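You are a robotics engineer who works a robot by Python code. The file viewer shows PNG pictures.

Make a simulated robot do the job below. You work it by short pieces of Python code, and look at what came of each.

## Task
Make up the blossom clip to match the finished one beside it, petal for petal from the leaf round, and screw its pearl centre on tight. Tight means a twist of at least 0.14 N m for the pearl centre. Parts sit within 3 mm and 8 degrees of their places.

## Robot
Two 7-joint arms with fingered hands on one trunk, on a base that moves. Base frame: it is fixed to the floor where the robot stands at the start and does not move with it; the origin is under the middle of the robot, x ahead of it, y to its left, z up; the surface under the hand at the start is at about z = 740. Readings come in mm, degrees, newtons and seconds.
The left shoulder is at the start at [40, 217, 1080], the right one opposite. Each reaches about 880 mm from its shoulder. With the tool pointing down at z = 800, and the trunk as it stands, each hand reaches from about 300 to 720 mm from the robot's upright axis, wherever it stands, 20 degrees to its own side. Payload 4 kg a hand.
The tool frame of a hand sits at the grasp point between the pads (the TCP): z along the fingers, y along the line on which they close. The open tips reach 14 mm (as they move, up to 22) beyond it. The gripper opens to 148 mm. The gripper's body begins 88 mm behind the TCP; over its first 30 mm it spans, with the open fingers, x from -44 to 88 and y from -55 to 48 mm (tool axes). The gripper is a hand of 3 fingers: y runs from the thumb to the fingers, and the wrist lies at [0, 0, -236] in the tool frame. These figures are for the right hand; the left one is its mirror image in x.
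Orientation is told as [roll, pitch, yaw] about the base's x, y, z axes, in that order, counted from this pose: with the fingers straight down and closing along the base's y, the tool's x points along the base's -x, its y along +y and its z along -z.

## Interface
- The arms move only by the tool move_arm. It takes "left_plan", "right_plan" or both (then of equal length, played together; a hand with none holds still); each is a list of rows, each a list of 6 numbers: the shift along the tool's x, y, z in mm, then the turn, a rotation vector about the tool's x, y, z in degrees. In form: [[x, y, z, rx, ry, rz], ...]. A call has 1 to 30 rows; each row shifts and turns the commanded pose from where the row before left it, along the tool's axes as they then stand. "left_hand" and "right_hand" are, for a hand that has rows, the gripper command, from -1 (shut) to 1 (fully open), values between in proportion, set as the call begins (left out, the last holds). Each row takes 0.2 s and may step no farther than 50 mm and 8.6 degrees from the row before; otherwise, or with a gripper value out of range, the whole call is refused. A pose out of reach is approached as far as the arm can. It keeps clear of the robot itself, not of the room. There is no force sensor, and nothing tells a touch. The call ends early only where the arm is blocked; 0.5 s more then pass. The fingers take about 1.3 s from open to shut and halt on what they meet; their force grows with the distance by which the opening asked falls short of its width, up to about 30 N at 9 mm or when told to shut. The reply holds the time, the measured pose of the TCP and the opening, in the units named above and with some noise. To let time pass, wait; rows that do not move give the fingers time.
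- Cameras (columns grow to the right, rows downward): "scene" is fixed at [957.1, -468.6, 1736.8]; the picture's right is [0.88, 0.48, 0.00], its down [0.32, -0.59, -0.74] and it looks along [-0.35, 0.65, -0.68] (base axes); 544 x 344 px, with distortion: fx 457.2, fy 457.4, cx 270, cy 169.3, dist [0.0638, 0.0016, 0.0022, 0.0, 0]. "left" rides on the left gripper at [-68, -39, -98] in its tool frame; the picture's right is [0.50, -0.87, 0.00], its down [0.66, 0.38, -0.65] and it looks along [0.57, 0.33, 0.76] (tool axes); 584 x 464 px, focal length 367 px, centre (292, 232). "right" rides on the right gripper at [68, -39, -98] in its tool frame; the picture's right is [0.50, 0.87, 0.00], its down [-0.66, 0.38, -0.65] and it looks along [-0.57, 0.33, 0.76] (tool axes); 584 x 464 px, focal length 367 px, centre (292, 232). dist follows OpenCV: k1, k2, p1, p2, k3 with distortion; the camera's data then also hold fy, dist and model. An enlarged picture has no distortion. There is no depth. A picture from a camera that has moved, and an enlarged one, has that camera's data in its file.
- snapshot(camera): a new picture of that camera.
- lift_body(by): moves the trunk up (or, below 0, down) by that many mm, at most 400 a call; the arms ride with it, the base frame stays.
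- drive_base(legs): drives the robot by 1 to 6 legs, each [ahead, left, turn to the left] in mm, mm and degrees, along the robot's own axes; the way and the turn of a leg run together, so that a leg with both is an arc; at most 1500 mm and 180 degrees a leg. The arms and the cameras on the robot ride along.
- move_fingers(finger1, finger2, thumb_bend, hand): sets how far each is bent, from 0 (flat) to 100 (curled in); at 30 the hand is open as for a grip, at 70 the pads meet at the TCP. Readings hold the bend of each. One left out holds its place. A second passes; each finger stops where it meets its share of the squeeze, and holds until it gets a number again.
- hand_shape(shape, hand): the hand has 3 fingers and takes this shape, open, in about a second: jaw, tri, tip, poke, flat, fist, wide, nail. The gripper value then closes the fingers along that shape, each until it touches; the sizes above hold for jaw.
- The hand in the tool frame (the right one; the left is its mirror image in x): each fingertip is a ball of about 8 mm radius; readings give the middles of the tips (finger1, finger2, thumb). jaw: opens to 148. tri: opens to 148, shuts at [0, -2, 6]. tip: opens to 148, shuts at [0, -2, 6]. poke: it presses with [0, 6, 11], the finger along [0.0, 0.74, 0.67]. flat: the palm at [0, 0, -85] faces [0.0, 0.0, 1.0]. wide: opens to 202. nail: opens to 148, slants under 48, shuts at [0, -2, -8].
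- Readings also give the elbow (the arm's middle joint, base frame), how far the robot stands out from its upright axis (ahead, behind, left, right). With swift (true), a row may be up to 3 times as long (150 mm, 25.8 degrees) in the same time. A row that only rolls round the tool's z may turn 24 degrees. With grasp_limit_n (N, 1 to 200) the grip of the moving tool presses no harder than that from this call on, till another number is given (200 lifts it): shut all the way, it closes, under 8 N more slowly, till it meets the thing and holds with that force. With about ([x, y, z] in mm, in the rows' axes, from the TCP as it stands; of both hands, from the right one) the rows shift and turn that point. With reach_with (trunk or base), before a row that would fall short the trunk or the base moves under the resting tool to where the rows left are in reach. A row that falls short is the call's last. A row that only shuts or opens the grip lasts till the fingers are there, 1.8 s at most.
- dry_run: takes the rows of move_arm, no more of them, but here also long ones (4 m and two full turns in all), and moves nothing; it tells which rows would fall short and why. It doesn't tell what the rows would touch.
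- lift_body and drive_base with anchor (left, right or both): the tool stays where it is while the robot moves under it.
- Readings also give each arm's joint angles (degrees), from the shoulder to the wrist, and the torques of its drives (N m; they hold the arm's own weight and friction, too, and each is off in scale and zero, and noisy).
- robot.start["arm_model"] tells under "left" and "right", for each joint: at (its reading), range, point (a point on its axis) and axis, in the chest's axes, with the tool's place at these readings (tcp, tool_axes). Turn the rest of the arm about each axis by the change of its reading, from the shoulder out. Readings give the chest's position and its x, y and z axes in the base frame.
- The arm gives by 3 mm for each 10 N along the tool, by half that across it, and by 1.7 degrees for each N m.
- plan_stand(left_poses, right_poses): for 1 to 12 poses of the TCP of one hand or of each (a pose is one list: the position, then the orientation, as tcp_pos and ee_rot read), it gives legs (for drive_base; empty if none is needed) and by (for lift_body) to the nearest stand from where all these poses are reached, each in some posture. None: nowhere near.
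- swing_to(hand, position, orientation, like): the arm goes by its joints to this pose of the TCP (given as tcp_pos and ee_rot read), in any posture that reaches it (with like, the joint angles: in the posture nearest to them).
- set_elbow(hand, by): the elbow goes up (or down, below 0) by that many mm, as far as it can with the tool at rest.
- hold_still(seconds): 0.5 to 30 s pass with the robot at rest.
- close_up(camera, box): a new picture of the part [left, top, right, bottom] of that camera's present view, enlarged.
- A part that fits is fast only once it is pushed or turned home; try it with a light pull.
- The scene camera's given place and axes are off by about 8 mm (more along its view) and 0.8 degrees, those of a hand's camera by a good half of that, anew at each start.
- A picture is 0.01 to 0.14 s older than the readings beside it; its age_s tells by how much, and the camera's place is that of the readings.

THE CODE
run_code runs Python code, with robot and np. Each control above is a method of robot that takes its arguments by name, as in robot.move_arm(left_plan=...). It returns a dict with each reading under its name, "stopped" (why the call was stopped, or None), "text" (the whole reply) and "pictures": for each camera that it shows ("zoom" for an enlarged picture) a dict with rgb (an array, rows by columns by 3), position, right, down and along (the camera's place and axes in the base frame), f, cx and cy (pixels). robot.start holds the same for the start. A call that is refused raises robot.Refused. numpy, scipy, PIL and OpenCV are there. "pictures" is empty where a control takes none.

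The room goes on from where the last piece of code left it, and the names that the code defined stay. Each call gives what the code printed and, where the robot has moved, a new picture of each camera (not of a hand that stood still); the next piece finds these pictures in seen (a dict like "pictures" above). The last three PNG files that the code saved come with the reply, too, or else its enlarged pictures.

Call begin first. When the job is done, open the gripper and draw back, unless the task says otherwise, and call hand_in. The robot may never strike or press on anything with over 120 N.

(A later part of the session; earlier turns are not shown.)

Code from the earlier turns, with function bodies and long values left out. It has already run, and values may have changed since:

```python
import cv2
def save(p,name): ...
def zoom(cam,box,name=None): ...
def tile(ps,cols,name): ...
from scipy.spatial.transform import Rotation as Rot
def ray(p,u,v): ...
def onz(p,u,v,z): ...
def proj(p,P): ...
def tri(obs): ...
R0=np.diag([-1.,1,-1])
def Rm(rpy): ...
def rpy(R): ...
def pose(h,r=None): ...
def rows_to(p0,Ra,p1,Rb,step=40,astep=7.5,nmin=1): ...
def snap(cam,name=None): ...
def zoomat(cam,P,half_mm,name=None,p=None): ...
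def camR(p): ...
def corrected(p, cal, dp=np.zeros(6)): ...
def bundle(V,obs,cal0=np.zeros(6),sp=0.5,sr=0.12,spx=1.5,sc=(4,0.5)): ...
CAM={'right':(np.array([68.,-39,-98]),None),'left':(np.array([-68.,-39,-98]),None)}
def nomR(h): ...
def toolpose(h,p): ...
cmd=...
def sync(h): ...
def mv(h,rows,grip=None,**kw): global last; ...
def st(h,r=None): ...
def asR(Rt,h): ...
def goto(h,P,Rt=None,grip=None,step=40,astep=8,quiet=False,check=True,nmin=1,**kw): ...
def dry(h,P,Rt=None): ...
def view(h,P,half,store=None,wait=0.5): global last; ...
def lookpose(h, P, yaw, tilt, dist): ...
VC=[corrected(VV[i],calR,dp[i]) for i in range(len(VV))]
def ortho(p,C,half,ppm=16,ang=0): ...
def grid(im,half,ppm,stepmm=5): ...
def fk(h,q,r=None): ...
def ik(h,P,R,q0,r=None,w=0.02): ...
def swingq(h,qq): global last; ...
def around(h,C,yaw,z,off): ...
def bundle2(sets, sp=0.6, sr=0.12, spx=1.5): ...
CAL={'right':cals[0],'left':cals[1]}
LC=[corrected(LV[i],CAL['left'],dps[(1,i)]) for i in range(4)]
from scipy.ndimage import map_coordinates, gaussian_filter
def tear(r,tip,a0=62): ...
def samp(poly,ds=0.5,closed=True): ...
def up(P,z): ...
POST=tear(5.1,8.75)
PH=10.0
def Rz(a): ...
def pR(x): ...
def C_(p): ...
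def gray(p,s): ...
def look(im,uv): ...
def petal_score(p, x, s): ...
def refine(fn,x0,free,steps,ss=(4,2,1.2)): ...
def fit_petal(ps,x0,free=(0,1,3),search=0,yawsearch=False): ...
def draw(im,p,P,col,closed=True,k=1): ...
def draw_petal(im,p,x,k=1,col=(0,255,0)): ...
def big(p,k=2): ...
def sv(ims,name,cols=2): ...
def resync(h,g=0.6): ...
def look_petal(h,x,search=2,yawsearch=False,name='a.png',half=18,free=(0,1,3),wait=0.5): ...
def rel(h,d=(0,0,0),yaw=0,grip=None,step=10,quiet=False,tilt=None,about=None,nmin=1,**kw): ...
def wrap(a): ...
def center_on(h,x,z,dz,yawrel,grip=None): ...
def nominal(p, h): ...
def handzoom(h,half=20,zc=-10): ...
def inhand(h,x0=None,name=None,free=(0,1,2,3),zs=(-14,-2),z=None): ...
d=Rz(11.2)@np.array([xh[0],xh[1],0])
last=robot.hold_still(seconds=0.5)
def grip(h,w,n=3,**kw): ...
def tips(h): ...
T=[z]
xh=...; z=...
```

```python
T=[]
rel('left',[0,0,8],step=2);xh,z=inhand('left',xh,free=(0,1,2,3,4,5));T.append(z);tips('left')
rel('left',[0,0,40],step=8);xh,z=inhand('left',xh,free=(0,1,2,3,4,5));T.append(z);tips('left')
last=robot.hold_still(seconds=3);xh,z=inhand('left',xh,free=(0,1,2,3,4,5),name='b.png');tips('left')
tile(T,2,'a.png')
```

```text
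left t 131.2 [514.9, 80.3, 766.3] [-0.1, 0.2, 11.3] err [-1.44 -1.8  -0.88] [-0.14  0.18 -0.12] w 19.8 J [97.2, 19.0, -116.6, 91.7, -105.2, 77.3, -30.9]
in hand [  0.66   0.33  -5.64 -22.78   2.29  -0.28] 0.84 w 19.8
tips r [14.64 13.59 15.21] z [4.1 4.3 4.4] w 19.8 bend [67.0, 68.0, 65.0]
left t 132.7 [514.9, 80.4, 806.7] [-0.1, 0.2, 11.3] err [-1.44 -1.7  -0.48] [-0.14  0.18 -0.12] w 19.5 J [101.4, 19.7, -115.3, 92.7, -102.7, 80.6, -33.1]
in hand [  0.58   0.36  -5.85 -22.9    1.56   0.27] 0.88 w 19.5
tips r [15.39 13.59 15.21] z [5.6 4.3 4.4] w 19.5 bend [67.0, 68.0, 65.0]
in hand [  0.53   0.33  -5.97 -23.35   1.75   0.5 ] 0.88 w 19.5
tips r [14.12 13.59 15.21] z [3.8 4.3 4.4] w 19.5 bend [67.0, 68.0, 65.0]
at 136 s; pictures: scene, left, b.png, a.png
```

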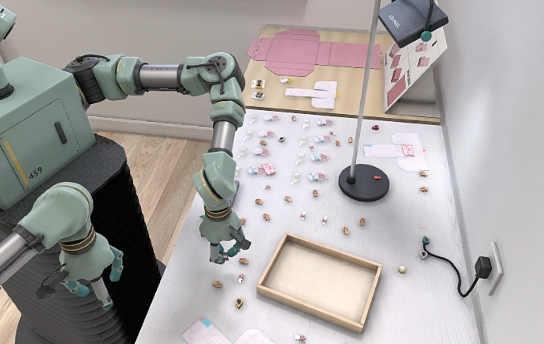

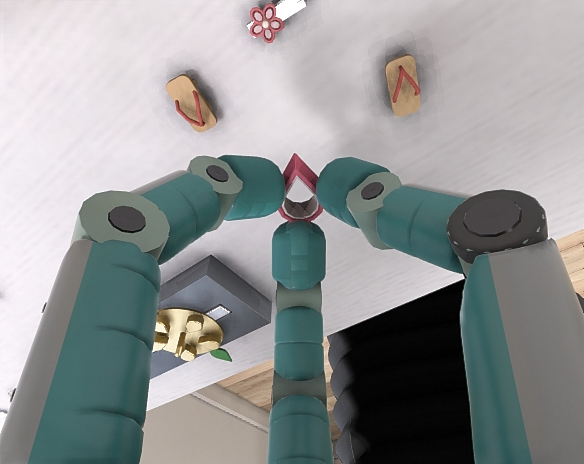

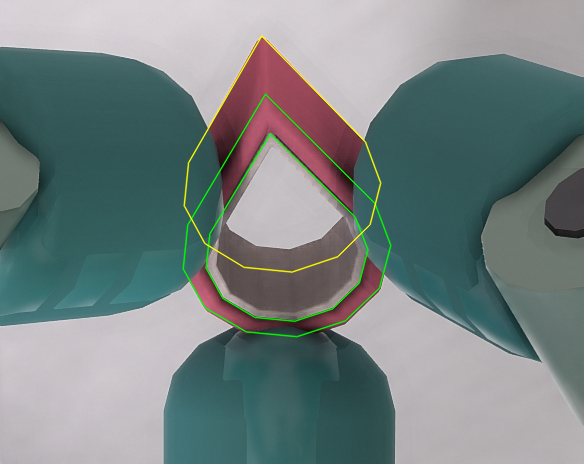

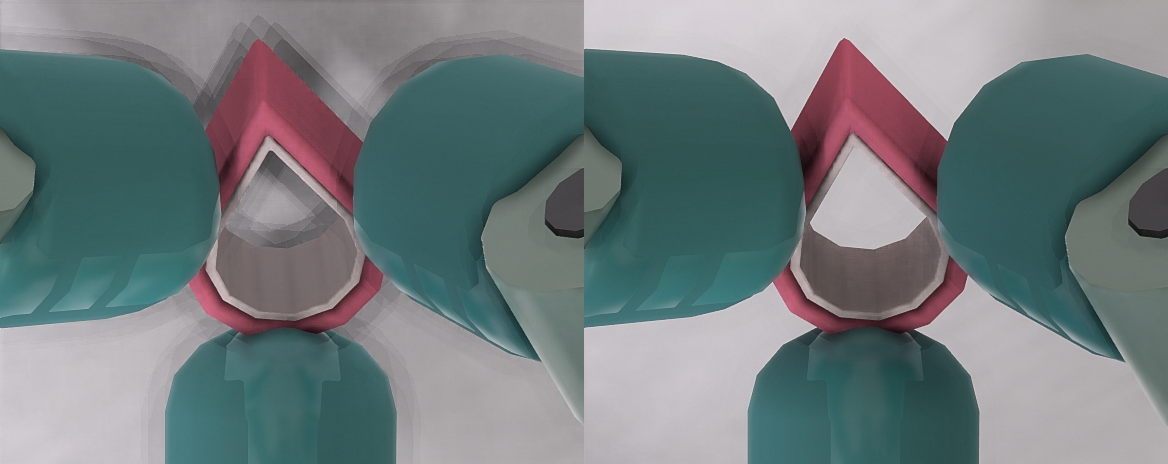

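```python
CC=np.array([409.57,197.35,766.6]);A0=18.6
ANG={'C':0,'D':72,'E':144,'A':216,'B':288}
def postxy(k,c=None):
    c=np.r_[CC,A0] if c is None else c
    a=np.radians(c[3]+ANG[k]); return np.array([c[0]+20*np.cos(a),c[1]+20*np.sin(a),c[2],wrap(np.degrees(a)+180)])
_po,_pon=samp(POST)
circ=lambda r,n=60: np.stack([r*np.cos(np.linspace(0,2*np.pi,n,endpoint=False)),r*np.sin(np.linspace(0,2*np.pi,n,endpoint=False))],1)
_pl,_pln=samp(circ(26.0,120),1.0)
SLOT=np.array([[5.65,-41.0],[5.65,41.0],[-5.65,41.0],[-5.65,-41.0]]);_sl,_sln=samp(SLOT,0.7);_m=np.abs(_sl[:,1])>30;_sl,_sln=_sl[_m],_sln[_m]
def fingermask(p):
    if 'fm' not in p:
        a=gaussian_filter(p['rgb'].astype(float),(1.5,1.5,0));m=((a[...,1]-a[...,0])>0.22*a[...,1])&(a[...,1]>20)&(a[...,2]>0.75*a[...,1])
        m=cv2.dilate(m.astype(np.uint8),np.ones((11,11),np.uint8));p['fm']=m.astype(float)
    return p['fm']
def clip_score(p,c,s,posts='ABCDE',w=(1,1,1)):
    g=np.log(gray(p,s)+10);H,W=g.shape;ppm=p['f']/((c[:3]-p['position'])@p['along']);e=max(1.0,s)/ppm;fm=fingermask(p)
    def edge(P,N,sg):
        ua=proj(p,P-e*N);ub=proj(p,P+e*N);ok=(ua[:,0]>2)&(ua[:,0]<W-2)&(ua[:,1]>2)&(ua[:,1]<H-2)
        d=look(g,ua)-look(g,ub);d=np.abs(d) if sg==0 else sg*d
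        return np.sum(np.tanh(d/0.35)*ok*(1-look(fm,ua)))
    R=Rz(c[3]);sc=0
    P=up(_pl,ZPL)@R.T+c[:3];N=up(_pln,0)@R.T;v=p['position']-c[:3];v=v[:2]/np.linalg.norm(v[:2]);far=N[:,:2]@v<0.25
    sc+=w[0]*edge(P[far],N[far],1)
    sc+=w[1]*edge(up(_sl,ZSL)@R.T+c[:3],up(_sln,0)@R.T,-1)*0.7
    for k in posts:
        x=postxy(k,c);Rk=Rz(x[3]);N=up(_pon,0)@Rk.T;far=N[:,:2]@v<0.3
        P=up(_po,0)@Rk.T+x[:3]
        # thin dark rim on the far side of each post's top
        ua=proj(p,P[far]);a=look(g,proj(p,P[far]-2.2*e*N[far]));b=look(g,ua);d=look(g,proj(p,P[far]+2.2*e*N[far]))
        ok=(ua[:,0]>2)&(ua[:,0]<W-2)&(ua[:,1]>2)&(ua[:,1]<H-2)
        sc+=w[2]*np.sum(np.tanh((0.65*a+0.35*d-b)/0.2)*ok*(1-look(fm,ua)))*0.7
    return sc/100
ZPL=-5.6;ZSL=-8.1
def fit_clip(p,c0=None,free=(0,1,2),posts='ABCDE',w=(1,1,1),search=2.1):
    c0=np.r_[CC,A0] if c0 is None else np.array(c0,float);fn=lambda c,s:clip_score(p,c,s,posts,w)
    cs=[(fn(c0+[dx,dy,0,0],3),dx,dy) for dx in np.arange(-search,search+.01,0.7) for dy in np.arange(-search,search+.01,0.7)];cs.sort(reverse=True)
    return max([refine(fn,c0+[dx,dy,0,0],list(free),np.array([0.3,0.3,0.4,1])[list(free)],ss=(3,1.8,1.1)) for _,dx,dy in cs[:2]],key=lambda t:t[1])
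def draw_clip(im,p,c,k=1,col=(255,0,255)):
    R=Rz(c[3]);draw(im,p,up(circ(26),ZPL)@R.T+c[:3],col,k=k);draw(im,p,up(SLOT,ZSL)@R.T+c[:3],col,k=k)
    for n in ANG:
        x=postxy(n,c);draw(im,p,up(POST,0)@Rz(x[3]).T+x[:3],(0,80,255),k=k)
ims=[]
for p in LC+VC[:2]:
    print([np.r_[fit_clip(p,free=(0,1,3),w=w,search=0.7)].round(2).tolist() for w in ((0,1,0),(0,0,1))],np.r_[fit_clip(p,free=(0,1),w=(1,0,0),search=0.7)],np.r_[fit_clip(p,free=(0,1,2,3))])
    im=p['rgb'].copy();draw_clip(im,p,np.r_[CC,A0]);ims.append(im)
sv(ims[:4],'a.png')
pa=postxy('A');print(pa)
goto('left',[pa[0]+20,pa[1]-30,825],[0,0,pa[3]+23]);goto('left',[pa[0],pa[1],805],step=10)
P,R=lookpose('right',pa[:3],77.6,-33,280);print(P,rpy(R),dry('right',P+[0,-30,40],R),dry('right',P,R))
```

```text
[[409.63, 197.24, 766.6, 18.36, 0.56], [409.52, 197.29, 766.6, 18.5, 0.6]] [408.45 197.45 766.6   18.6    0.22] [411.85 198.7  771.59  18.46   1.75]
[[409.57, 197.35, 766.6, 18.58, 0.3], [409.52, 197.07, 766.6, 18.4, 0.45]] [410.85 197.2  766.6   18.6    0.19] [408.24 199.27 771.48  18.57   1.18]
[[409.8, 197.38, 766.6, 18.6, 0.31], [409.79, 197.56, 766.6, 18.51, 0.52]] [408.35 197.76 766.6   18.6    0.16] [411.23 195.17 772.08  18.46   1.43]
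[[409.6, 197.45, 766.6, 18.45, 0.61], [409.62, 197.33, 766.6, 18.52, 0.71]] [410.96 197.57 766.6   18.6    0.24] [407.92 195.02 772.18  18.52   1.61]
[[410.03, 197.41, 766.6, 18.42, 0.62], [410.01, 197.42, 766.6, 18.35, 0.64]] [411.26 197.66 766.6   18.6    0.19] [408.31 196.33 771.38  18.41   1.55]
[[410.06, 197.63, 766.6, 18.58, 0.27], [410.05, 197.51, 766.6, 18.57, 0.58]] [409.2  198.95 766.6   18.6    0.16] [410.05 194.75 772.45  18.36   1.54]
[397.98 181.05 766.6   54.6 ]
left t 138.0 [414.4, 149.7, 824.6] [0.1, -0.2, 77.4] err [-3.58 -1.35 -0.4 ] [ 0.22  0.05 -0.2 ] w 19.5 J [104.0, 35.9, -112.0, 121.0, -112.5, 86.5, 44.8]
left t 139.5 [395.9, 178.6, 803.4] [0.1, -0.2, 77.2] err [-2.08 -2.45 -1.6 ] [ 0.22  0.05 -0.4 ] w 19.5 J [102.3, 40.9, -114.4, 125.6, -116.6, 85.0, 45.8]
[443.45  38.45 805.55] [ 17.99 -28.14  73.06] every row is in reach every row is in reach
at 140 s; pictures: scene, left, a.png
```

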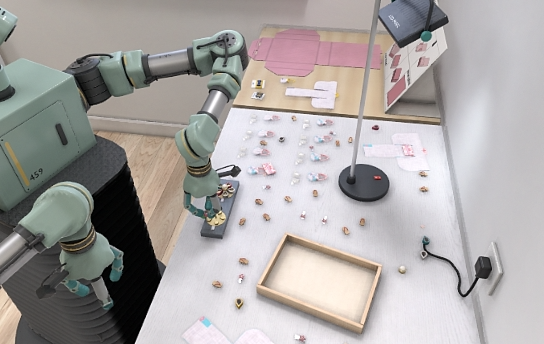

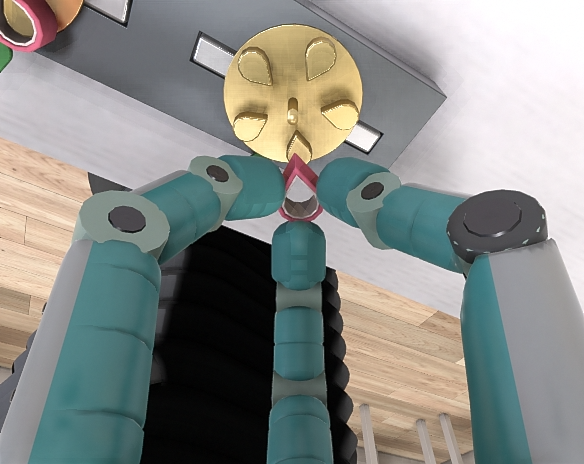

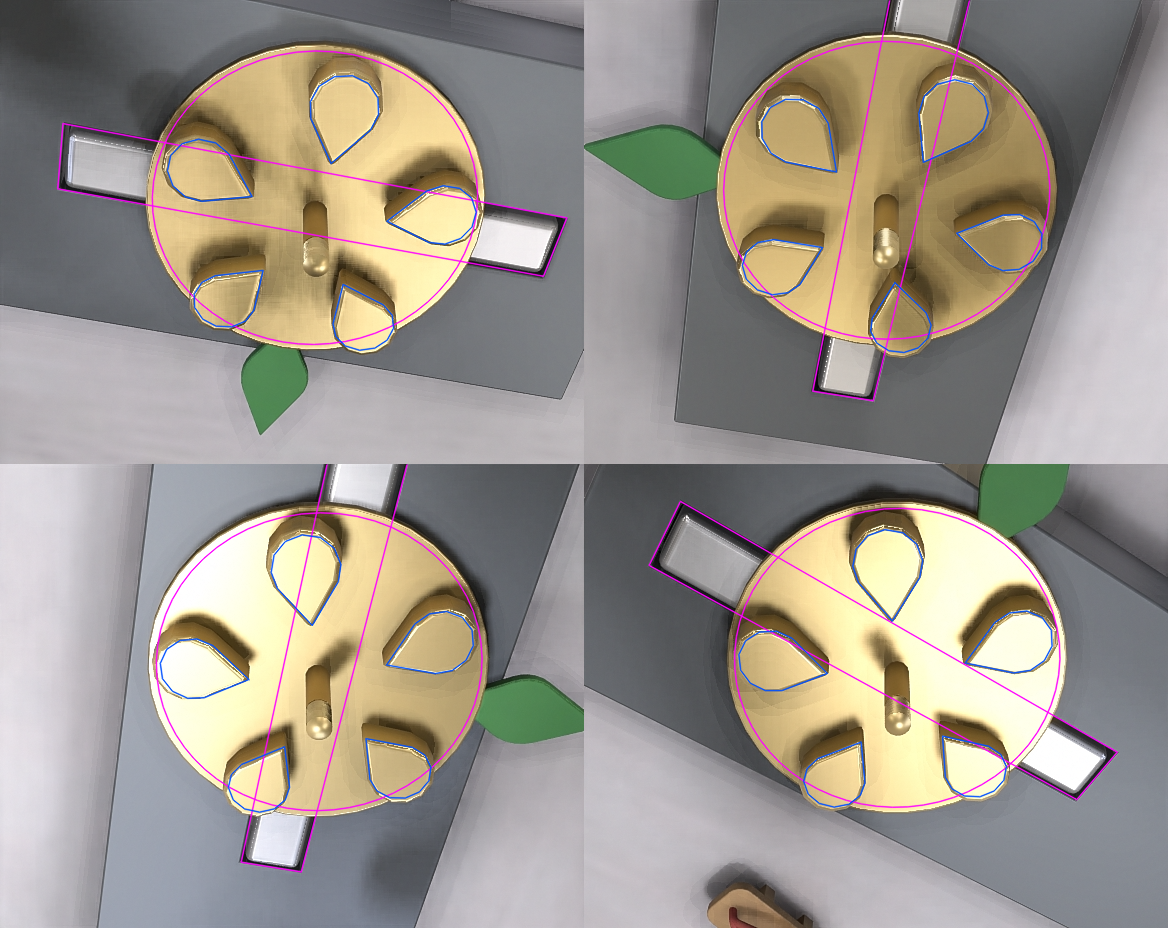

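```python
_pl,_pln=samp(circ(27.0,120),1.0);A0=18.5
def draw_clip(im,p,c,k=1,col=(255,0,255),posts='ABCDE'):
    R=Rz(c[3]);draw(im,p,up(circ(27),ZPL)@R.T+c[:3],col,k=k)
    for n in posts:
        x=postxy(n,c);draw(im,p,up(POST,0)@Rz(x[3]).T+x[:3],(0,80,255),k=k)
for p in LC: print(np.r_[fit_clip(p,free=(0,1),w=(1,0,0),search=0.7)],np.r_[fit_clip(p,free=(0,1,2,3))])
goto('right',P+[0,-30,50],R);goto('right',P,R,step=15)
resync('left')
def h2w(xh,z,h='left'):
    # in-hand pose -> world, by the pose that belongs to picture z
    t,R=toolpose(h,z);M=R@R0.T;Rw=M@pR(xh);a=np.degrees(np.arctan2(Rw[1,0],Rw[0,0]));tl=Rot.from_matrix(Rw@Rz(a).T).as_rotvec(degrees=True)
    return np.r_[t+M@xh[:3],a,tl[:2]]
def align(k,posts,xh0,name='a.png',side=True,cfree=(0,1,2,3),c0=None):
    global last
    last=robot.hold_still(seconds=0.5)
    xh,zh=inhand('left',xh0,free=(0,1,2,3,4,5))
    p=snap('left');p['h']='left';z=zoomat('left',CC+0.25*(postxy(k)[:3]-CC),40,p=p);z['h']='left';q=C_(z)
    c,s=fit_clip(q,c0,posts=posts,free=cfree);xw=h2w(xh,z);pa=postxy(k,c)
    bot=xw[:3]+pR(xw)@[0,0,-PH];d=pa[:3]-bot
    print('clip',c,round(s,2),'| post - petal bottom',d,'yaw',round(wrap(pa[3]-xw[3]),2),'tilt',xw[4:])
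    im=z['rgb'].copy();draw_clip(im,q,c);draw_petal(im,q,xw);ims=[im,zh['rgb']]
    out=dict(d=d,yaw=wrap(pa[3]-xw[3]),xh=xh,xw=xw,c=c,q=q)
    if side:
        pr=snap('right');pr['h']='right';zr=zoomat('right',postxy(k)[:3]+0.3*(CC-postxy(k)[:3])+[0,0,3],25,p=C_(pr));zr['h']='right';qr=C_(zr)
        im=zr['rgb'].copy();cr,s=fit_clip(qr,posts=posts,free=(0,1,2),w=(1,1,0.3),search=2.8);print('side clip',cr,round(s,2))
        draw_clip(im,qr,cr,posts=k);draw_petal(im,qr,xw+np.r_[cr[:3]-c[:3],0,0,0]);ims+=[im,zr['rgb']];out['qr']=qr
    sv(ims,name);return out
rel('left',[2,2,-17],step=6)
o=align('A','BCDE',xh)
```

```text
[409.58 197.25 766.6   18.5    0.41] [409.52 197.25 766.48  18.39   1.55]
[409.68 197.19 766.6   18.5    0.38] [408.6  198.54 769.94  18.58   1.08]
[409.59 197.59 766.6   18.5    0.35] [411.06 195.46 771.47  18.47   1.17]
[409.72 197.3  766.6   18.5    0.42] [409.6  197.28 766.72  18.49   1.72]
right t 141.0 [441.9, 9.5, 853.8] [18.2, -28.0, 72.8] err [-1.55  1.05 -1.75] [-0.08  0.22 -0.16] w 52.0 J [70.8, 27.1, -67.1, 103.9, -113.7, 95.7, 56.0]
right t 142.4 [443.5, 39.3, 803.9] [18.0, -28.2, 73.0] err [ 0.05  0.85 -1.65] [ 0.06 -0.01 -0.05] w 52.0 J [66.5, 22.9, -70.0, 100.2, -117.6, 91.0, 56.4]
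left t 144.2 [398.7, 181.5, 787.9] [0.2, -0.1, 77.2] err [ 0.39 -0.62  0.44] [ 0.07  0.13 -0.16] w 18.8 J [100.3, 40.9, -115.2, 124.6, -118.4, 83.8, 45.9]
in hand [  1.04  -0.06  -6.16 -22.17   0.7   -0.43] 0.94 w 18.8
clip [407.43 198.16 767.32  18.51] 0.81 | post - petal bottom [-1.62 -0.87 -3.23] yaw -0.7 tilt [0.66 0.7 ]
side clip [411.65 195.4  766.3   18.5 ] 0.13
at 145 s; pictures: scene, right, left, a.png
```

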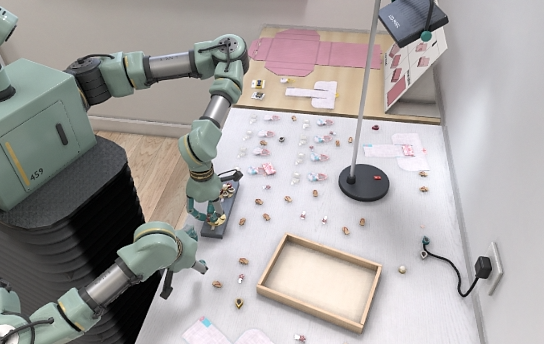

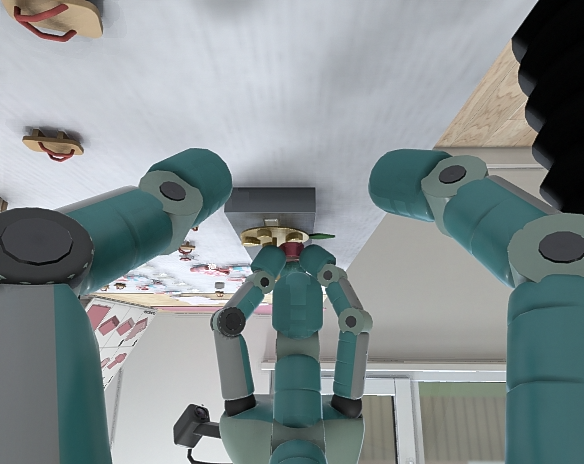

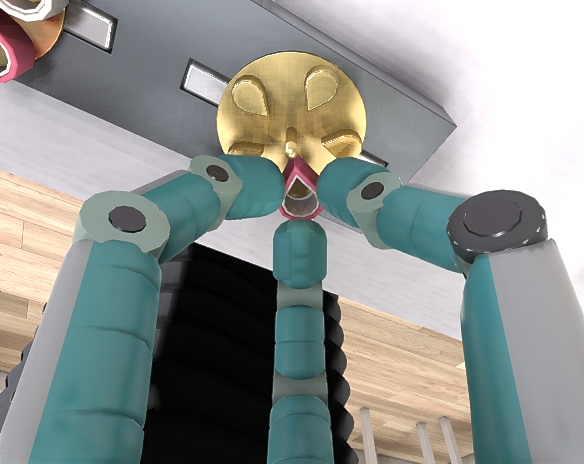

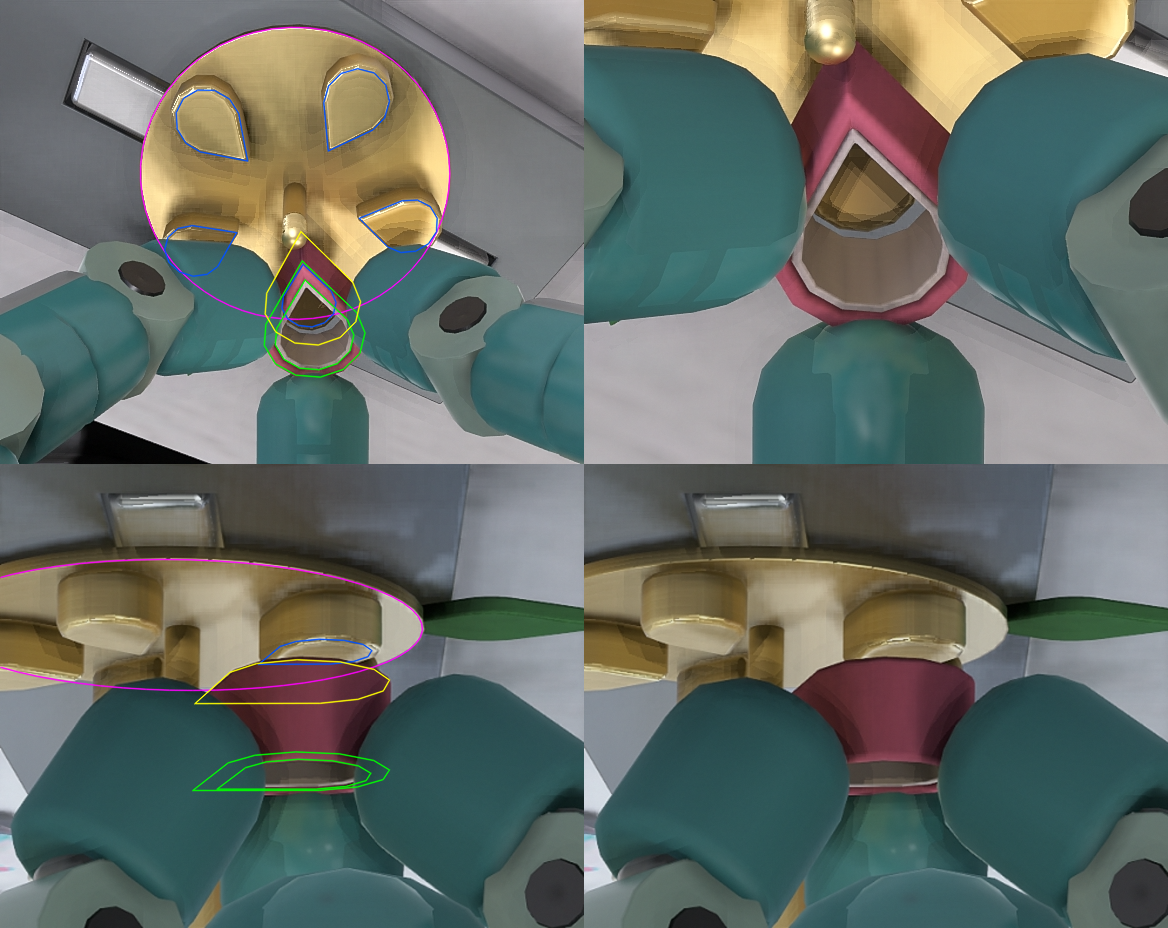

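```python
rel('left',[o['d'][0],o['d'][1],-2.0],o['yaw'])
o=align('A','BCDE',o['xh'])
if np.hypot(*o['d'][:2])>0.3:
    rel('left',[o['d'][0],o['d'][1],0],o['yaw'])
    o=align('A','BCDE',o['xh'])
```

```text
left t 145.2 [396.0, 180.5, 785.8] [0.2, -0.1, 76.8] err [-0.69 -0.75  0.34] [0.07 0.13 0.14] w 18.8 J [100.1, 40.8, -115.3, 124.9, -118.7, 83.7, 45.9]
in hand [  1.19  -0.04  -5.97 -23.68   0.71   0.05] 0.93 w 18.9
clip [408.71 198.25 766.37  18.61] 0.87 | post - petal bottom [ 0.55  0.3  -2.17] yaw 1.43 tilt [0.23 1.04]
side clip [411.8  194.94 766.43  18.5 ] 0.12
left t 146.2 [396.0, 180.4, 785.4] [0.2, -0.1, 77.7] err [-1.24 -1.15 -0.06] [ 0.07  0.13 -0.39] w 18.9 J [99.9, 40.8, -115.1, 124.8, -118.7, 83.8, 46.8]
in hand [  1.1    0.    -6.09 -23.73   0.91   0.18] 0.94 w 18.9
clip [408.27 196.86 766.41  18.51] 0.85 | post - petal bottom [ 0.45  0.37 -1.68] yaw 0.26 tilt [0.02 1.35]
side clip [411.72 195.19 766.37  18.5 ] 0.11
at 147 s; pictures: scene, a.png
```

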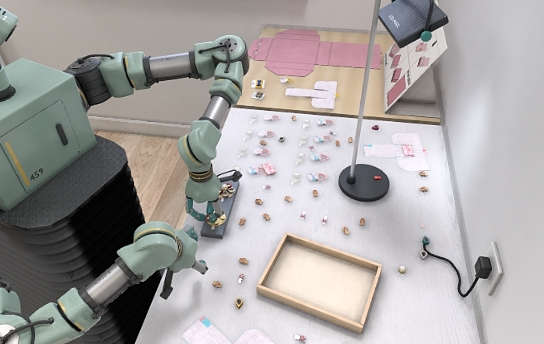

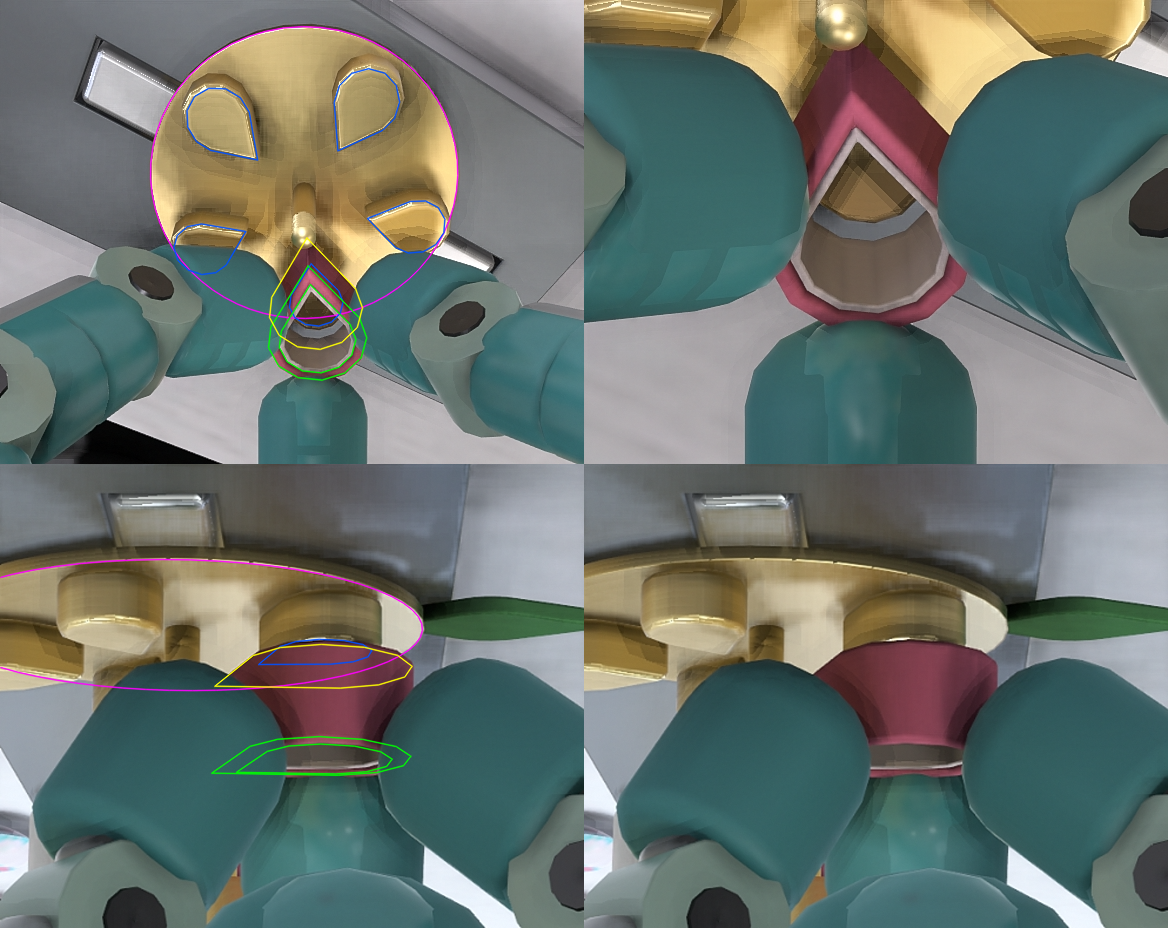

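```python
rel('left',[o['d'][0],o['d'][1],-1.0],0)
o=align('A','BCDE',o['xh'])
```

```text
left t 147.5 [396.9, 181.6, 784.7] [0.4, 0.0, 78.0] err [-0.8  -0.32  0.24] [ 0.01  0.35 -0.09] w 18.0 J [99.9, 41.0, -115.2, 124.7, -118.7, 83.7, 46.6]
in hand [  0.86  -0.2   -6.1  -22.65   3.34  -0.21] 0.95 w 18.4
clip [408.93 198.04 766.34  18.55] 0.78 | post - petal bottom [ 0.22 -0.95 -1.1 ] yaw -0.86 tilt [0.93 3.5 ]
side clip [411.81 194.88 766.45  18.5 ] 0.13
at 148 s; pictures: scene, a.png
```

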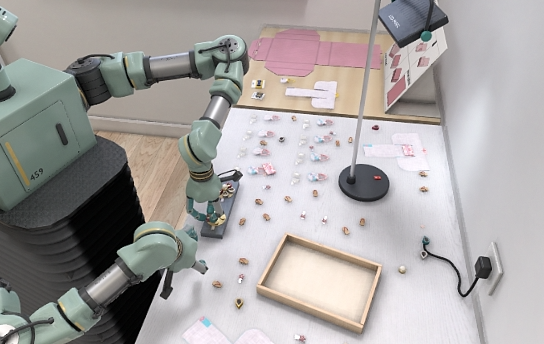

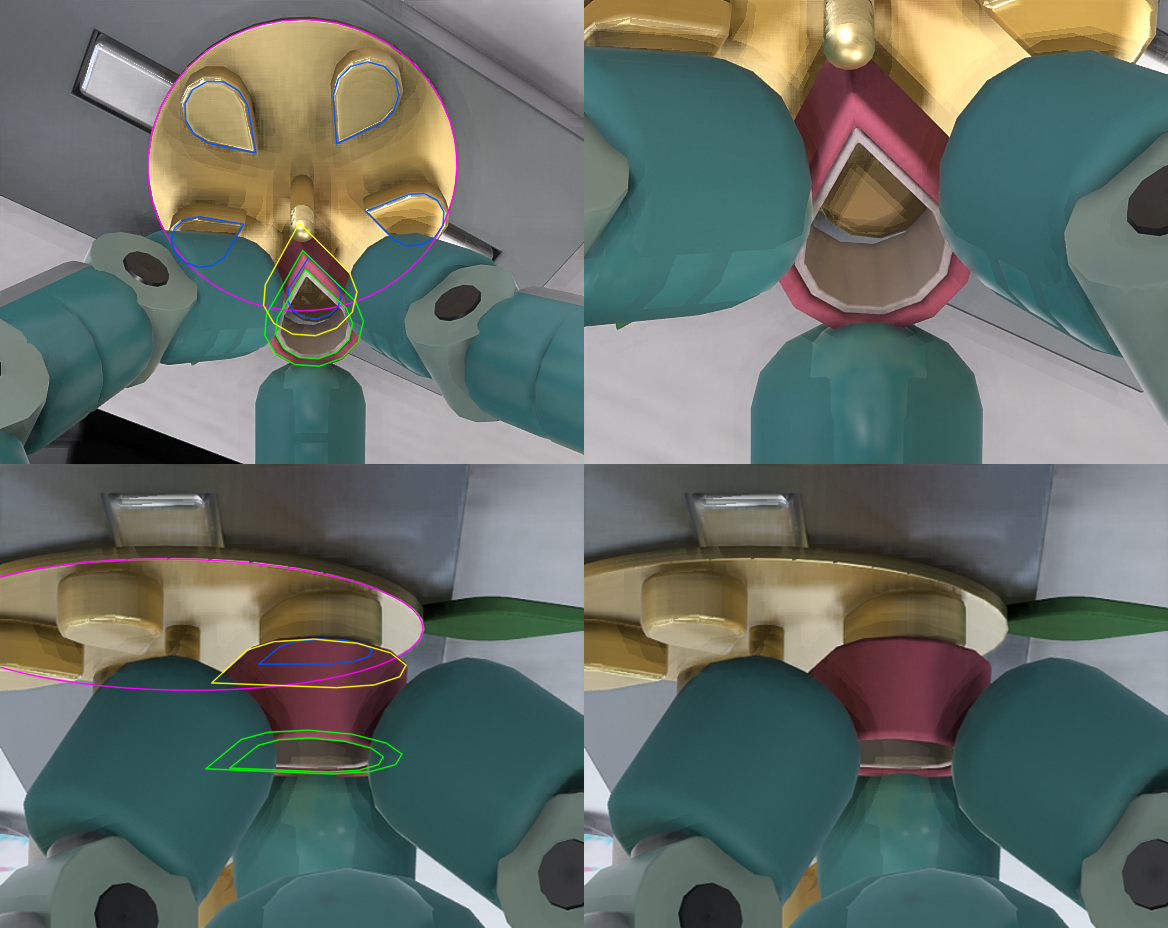

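```python
rel('left',[0.15,-0.7,-0.5],-0.5)
o=align('A','BCDE',o['xh'],name='b.png')
if np.hypot(*o['d'][:2])<0.5:
    rel('left',[o['d'][0]*0.7,o['d'][1]*0.7,-2.5],0,step=0.8)
    o=align('A','BCDE',o['xh'])
```

```text
left t 148.2 [396.9, 181.6, 784.8] [0.3, 0.0, 78.0] err [-0.95  0.38  0.84] [-0.01  0.25  0.41] w 18.4 J [99.9, 41.0, -115.1, 124.7, -118.7, 83.7, 46.7]
in hand [  0.77  -0.11  -6.19 -22.06   3.16  -0.27] 0.97 w 18.3
clip [408.89 198.02 766.25  18.55] 0.79 | post - petal bottom [ 0.27 -0.81 -1.09] yaw -1.43 tilt [0.95 3.31]
side clip [411.62 195.58 766.27  18.5 ] 0.13
at 149 s; pictures: scene, b.png
```

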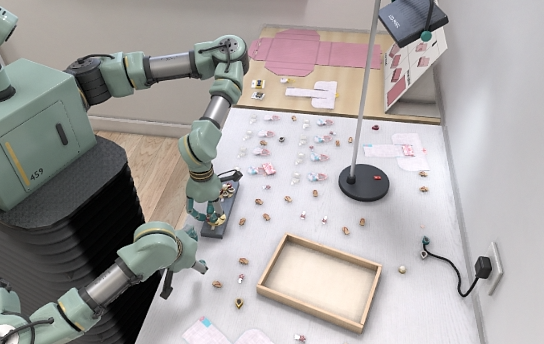

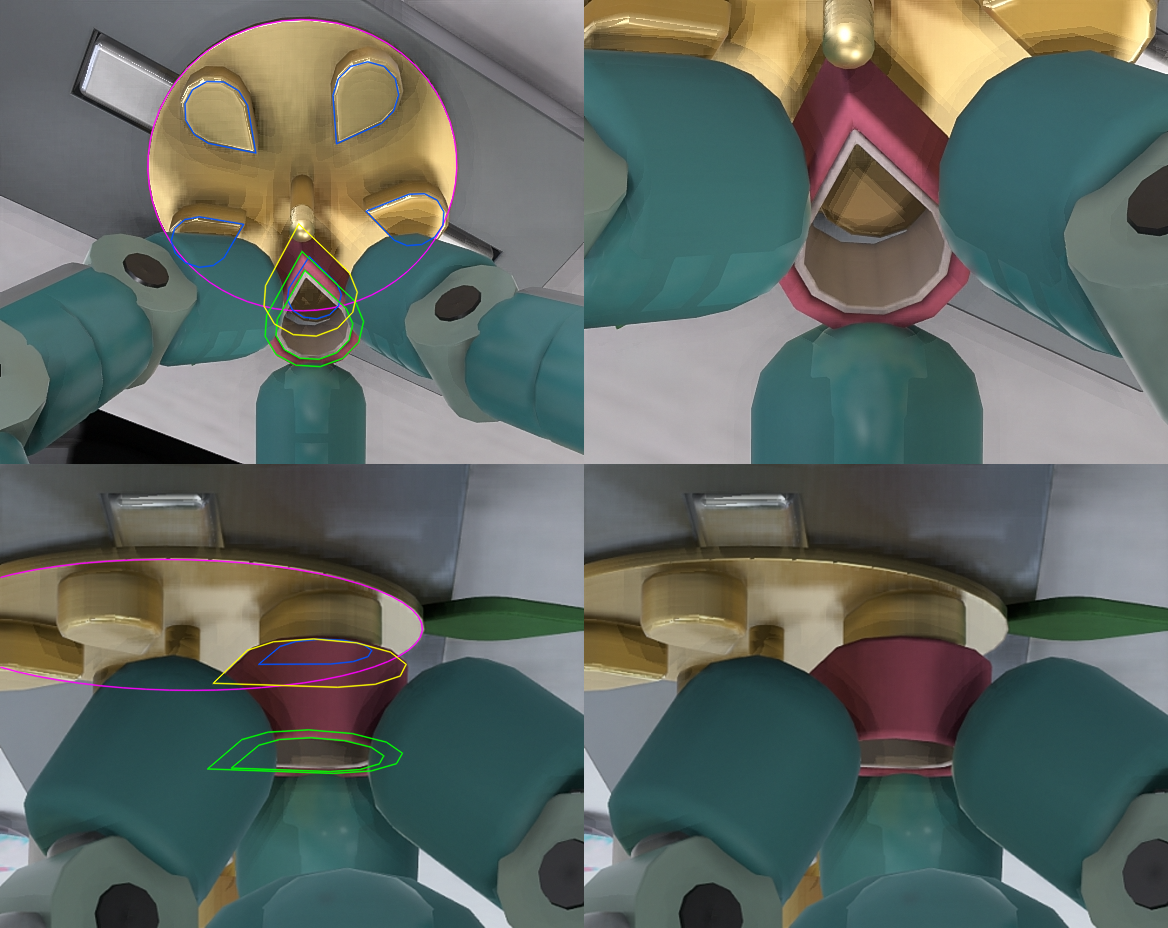

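```python
rel('left',[0.2,-0.6,-0.6],-0.7)
o=align('A','BCDE',o['xh'],name='b.png')
if np.hypot(*o['d'][:2])<0.6:
    rel('left',[o['d'][0]*0.7,o['d'][1]*0.7,-2.5],0,step=0.8)
    o=align('A','BCDE',o['xh'])
```

```text
left t 149.3 [397.8, 180.0, 783.8] [0.3, 0.1, 77.0] err [-0.25 -0.62  0.44] [-0.1   0.27  0.11] w 18.0 J [99.7, 40.8, -115.2, 124.6, -118.7, 83.5, 45.9]
in hand [  0.71  -0.26  -6.31 -21.82   3.78  -3.14] 0.88 w 18.1
clip [408.4  198.47 766.98  18.35] 0.79 | post - petal bottom [0.41 0.21 0.24] yaw -0.62 tilt [3.95 3.23]
side clip [411.65 195.27 766.37  18.5 ] 0.12
left t 150.7 [398.6, 181.4, 782.4] [0.3, 0.1, 77.0] err [0.27 0.63 1.54] [-0.1   0.27  0.11] w 18.5 J [99.6, 40.8, -115.3, 124.4, -118.8, 83.4, 45.8]
in hand [  0.92   0.1   -6.07 -23.05   3.36  -1.85] 0.83 w 18.6
clip [408.21 198.07 765.25  18.44] 0.78 | post - petal bottom [-0.34 -0.24  1.39] yaw 0.57 tilt [2.52 3.12]
side clip [412.14 194.87 766.58  18.5 ] 0.11
at 151 s; pictures: scene, left, b.png, a.png
```

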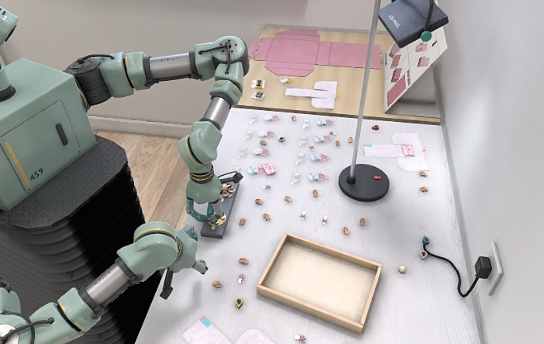

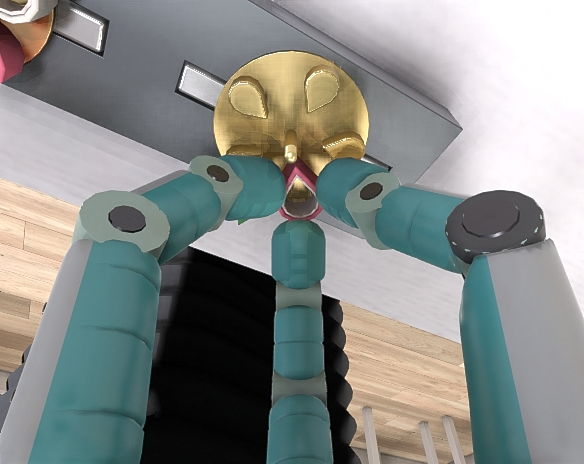

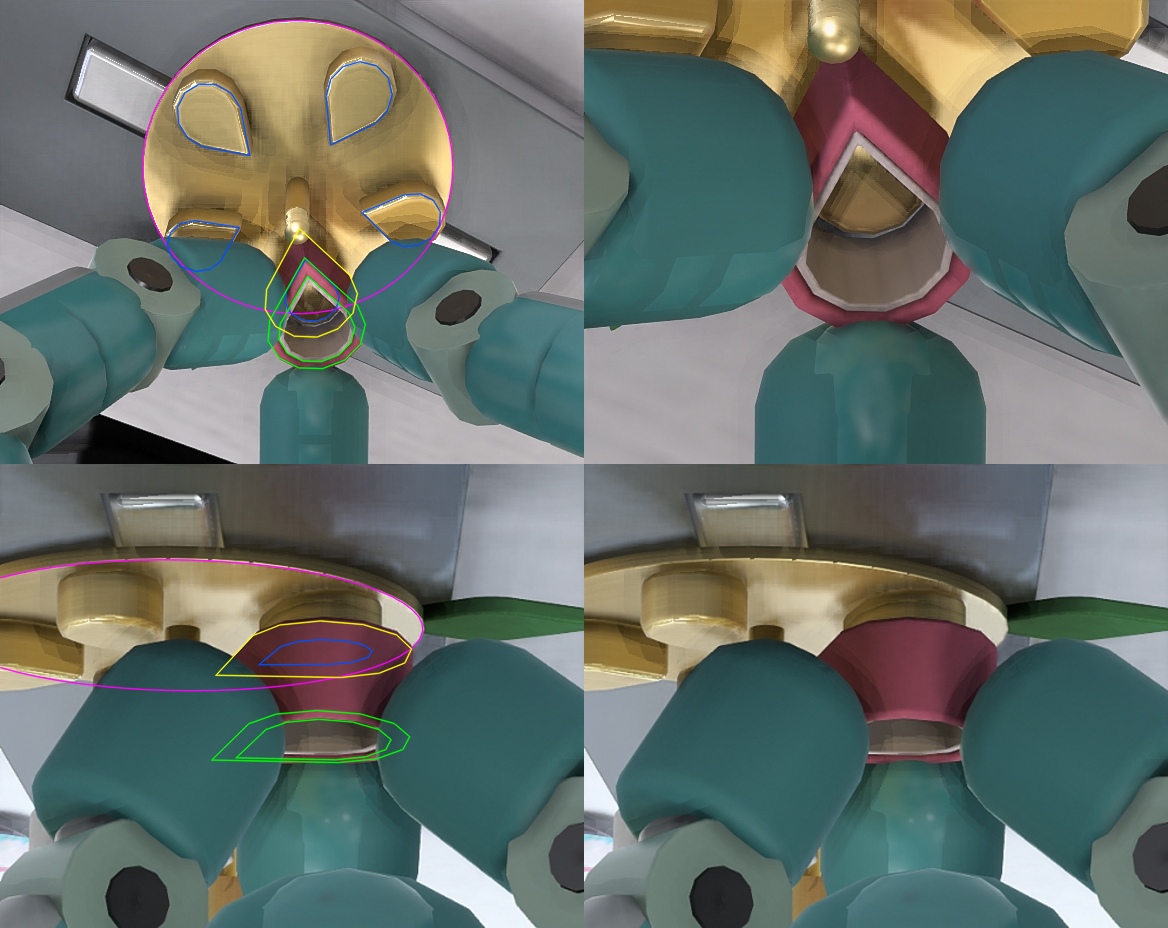

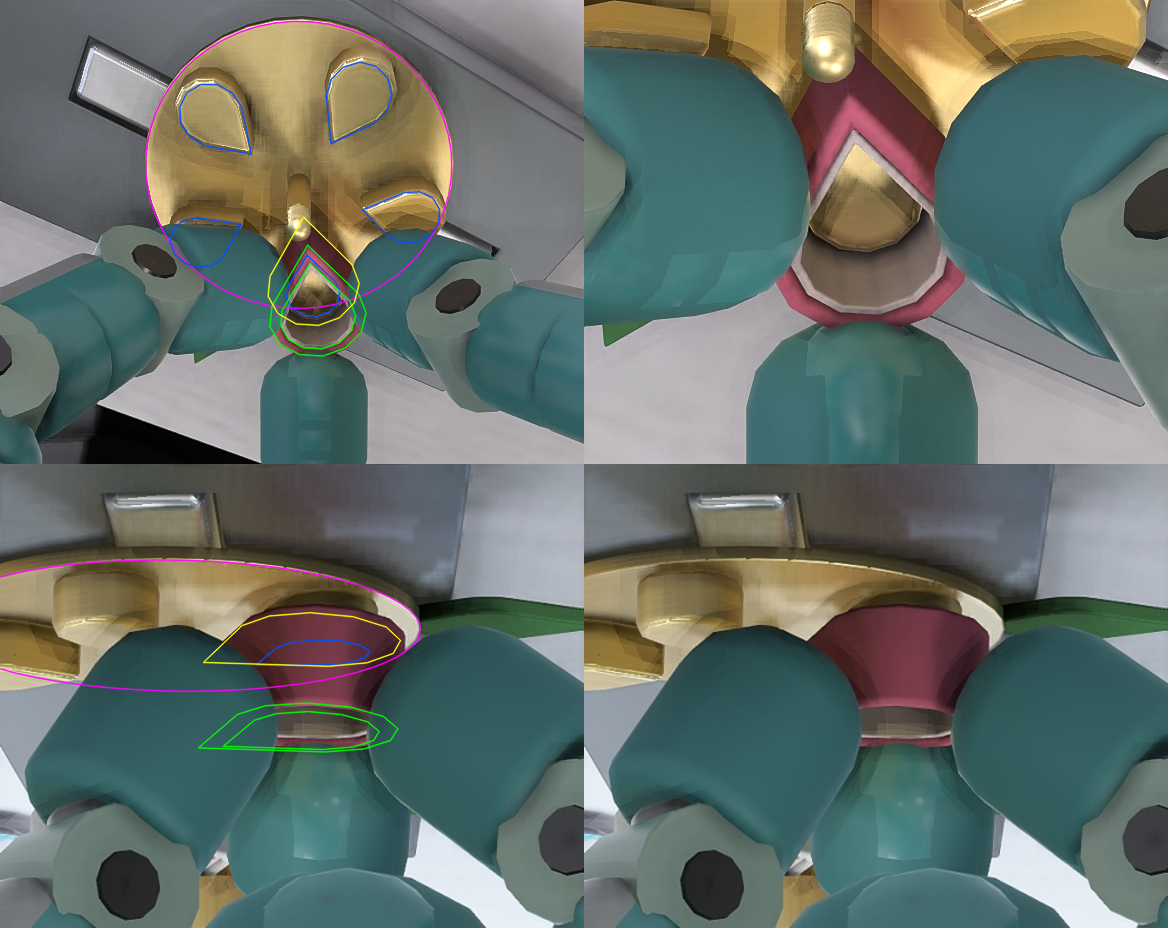

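```python
rel('left',[-0.2,-0.2,-2.0],0,step=0.7)
o=align('A','BCDE',o['xh'],name='b.png')
grip('left',30);tips('left')
def sideview(P,half=25):
    pr=snap('right');pr['h']='right';zr=zoomat('right',P,half,p=C_(pr));zr['h']='right';return C_(zr)
T=[sideview(postxy('A')[:3]),handzoom('left')]
rel('left',[0,0,20],step=4)
T+=[sideview(postxy('A')[:3]),C_(view('left',CC,36))]
tile(T,2,'a.png')
```

```text
left t 152.2 [398.0, 179.9, 779.4] [0.3, 0.1, 77.0] err [-0.13 -0.67  0.54] [-0.1   0.27  0.11] w 19.2 J [99.3, 40.7, -115.4, 124.2, -119.0, 83.2, 45.8]
in hand [  0.87   0.23  -6.12 -22.38   4.24  -2.17] 0.79 w 19.3
clip [409.17 199.12 766.27  18.72] 0.75 | post - petal bottom [-0.03 -0.13  3.91] yaw 0.13 tilt [3.1  4.04]
side clip [410.1  201.79 765.69  18.5 ] 0.09
tips r [19.86 18.66 18.4 ] z [3.7 5.  4.1] w 29.2 bend [65.0, 65.0, 62.0]
left t 155.9 [397.3, 181.2, 797.1] [0.3, 0.1, 76.9] err [-0.83  0.63 -1.76] [-0.1   0.27  0.01] w 29.8 J [101.4, 41.1, -114.4, 124.8, -117.0, 84.8, 44.7]
at 156 s; pictures: scene, left, b.png, a.png
```

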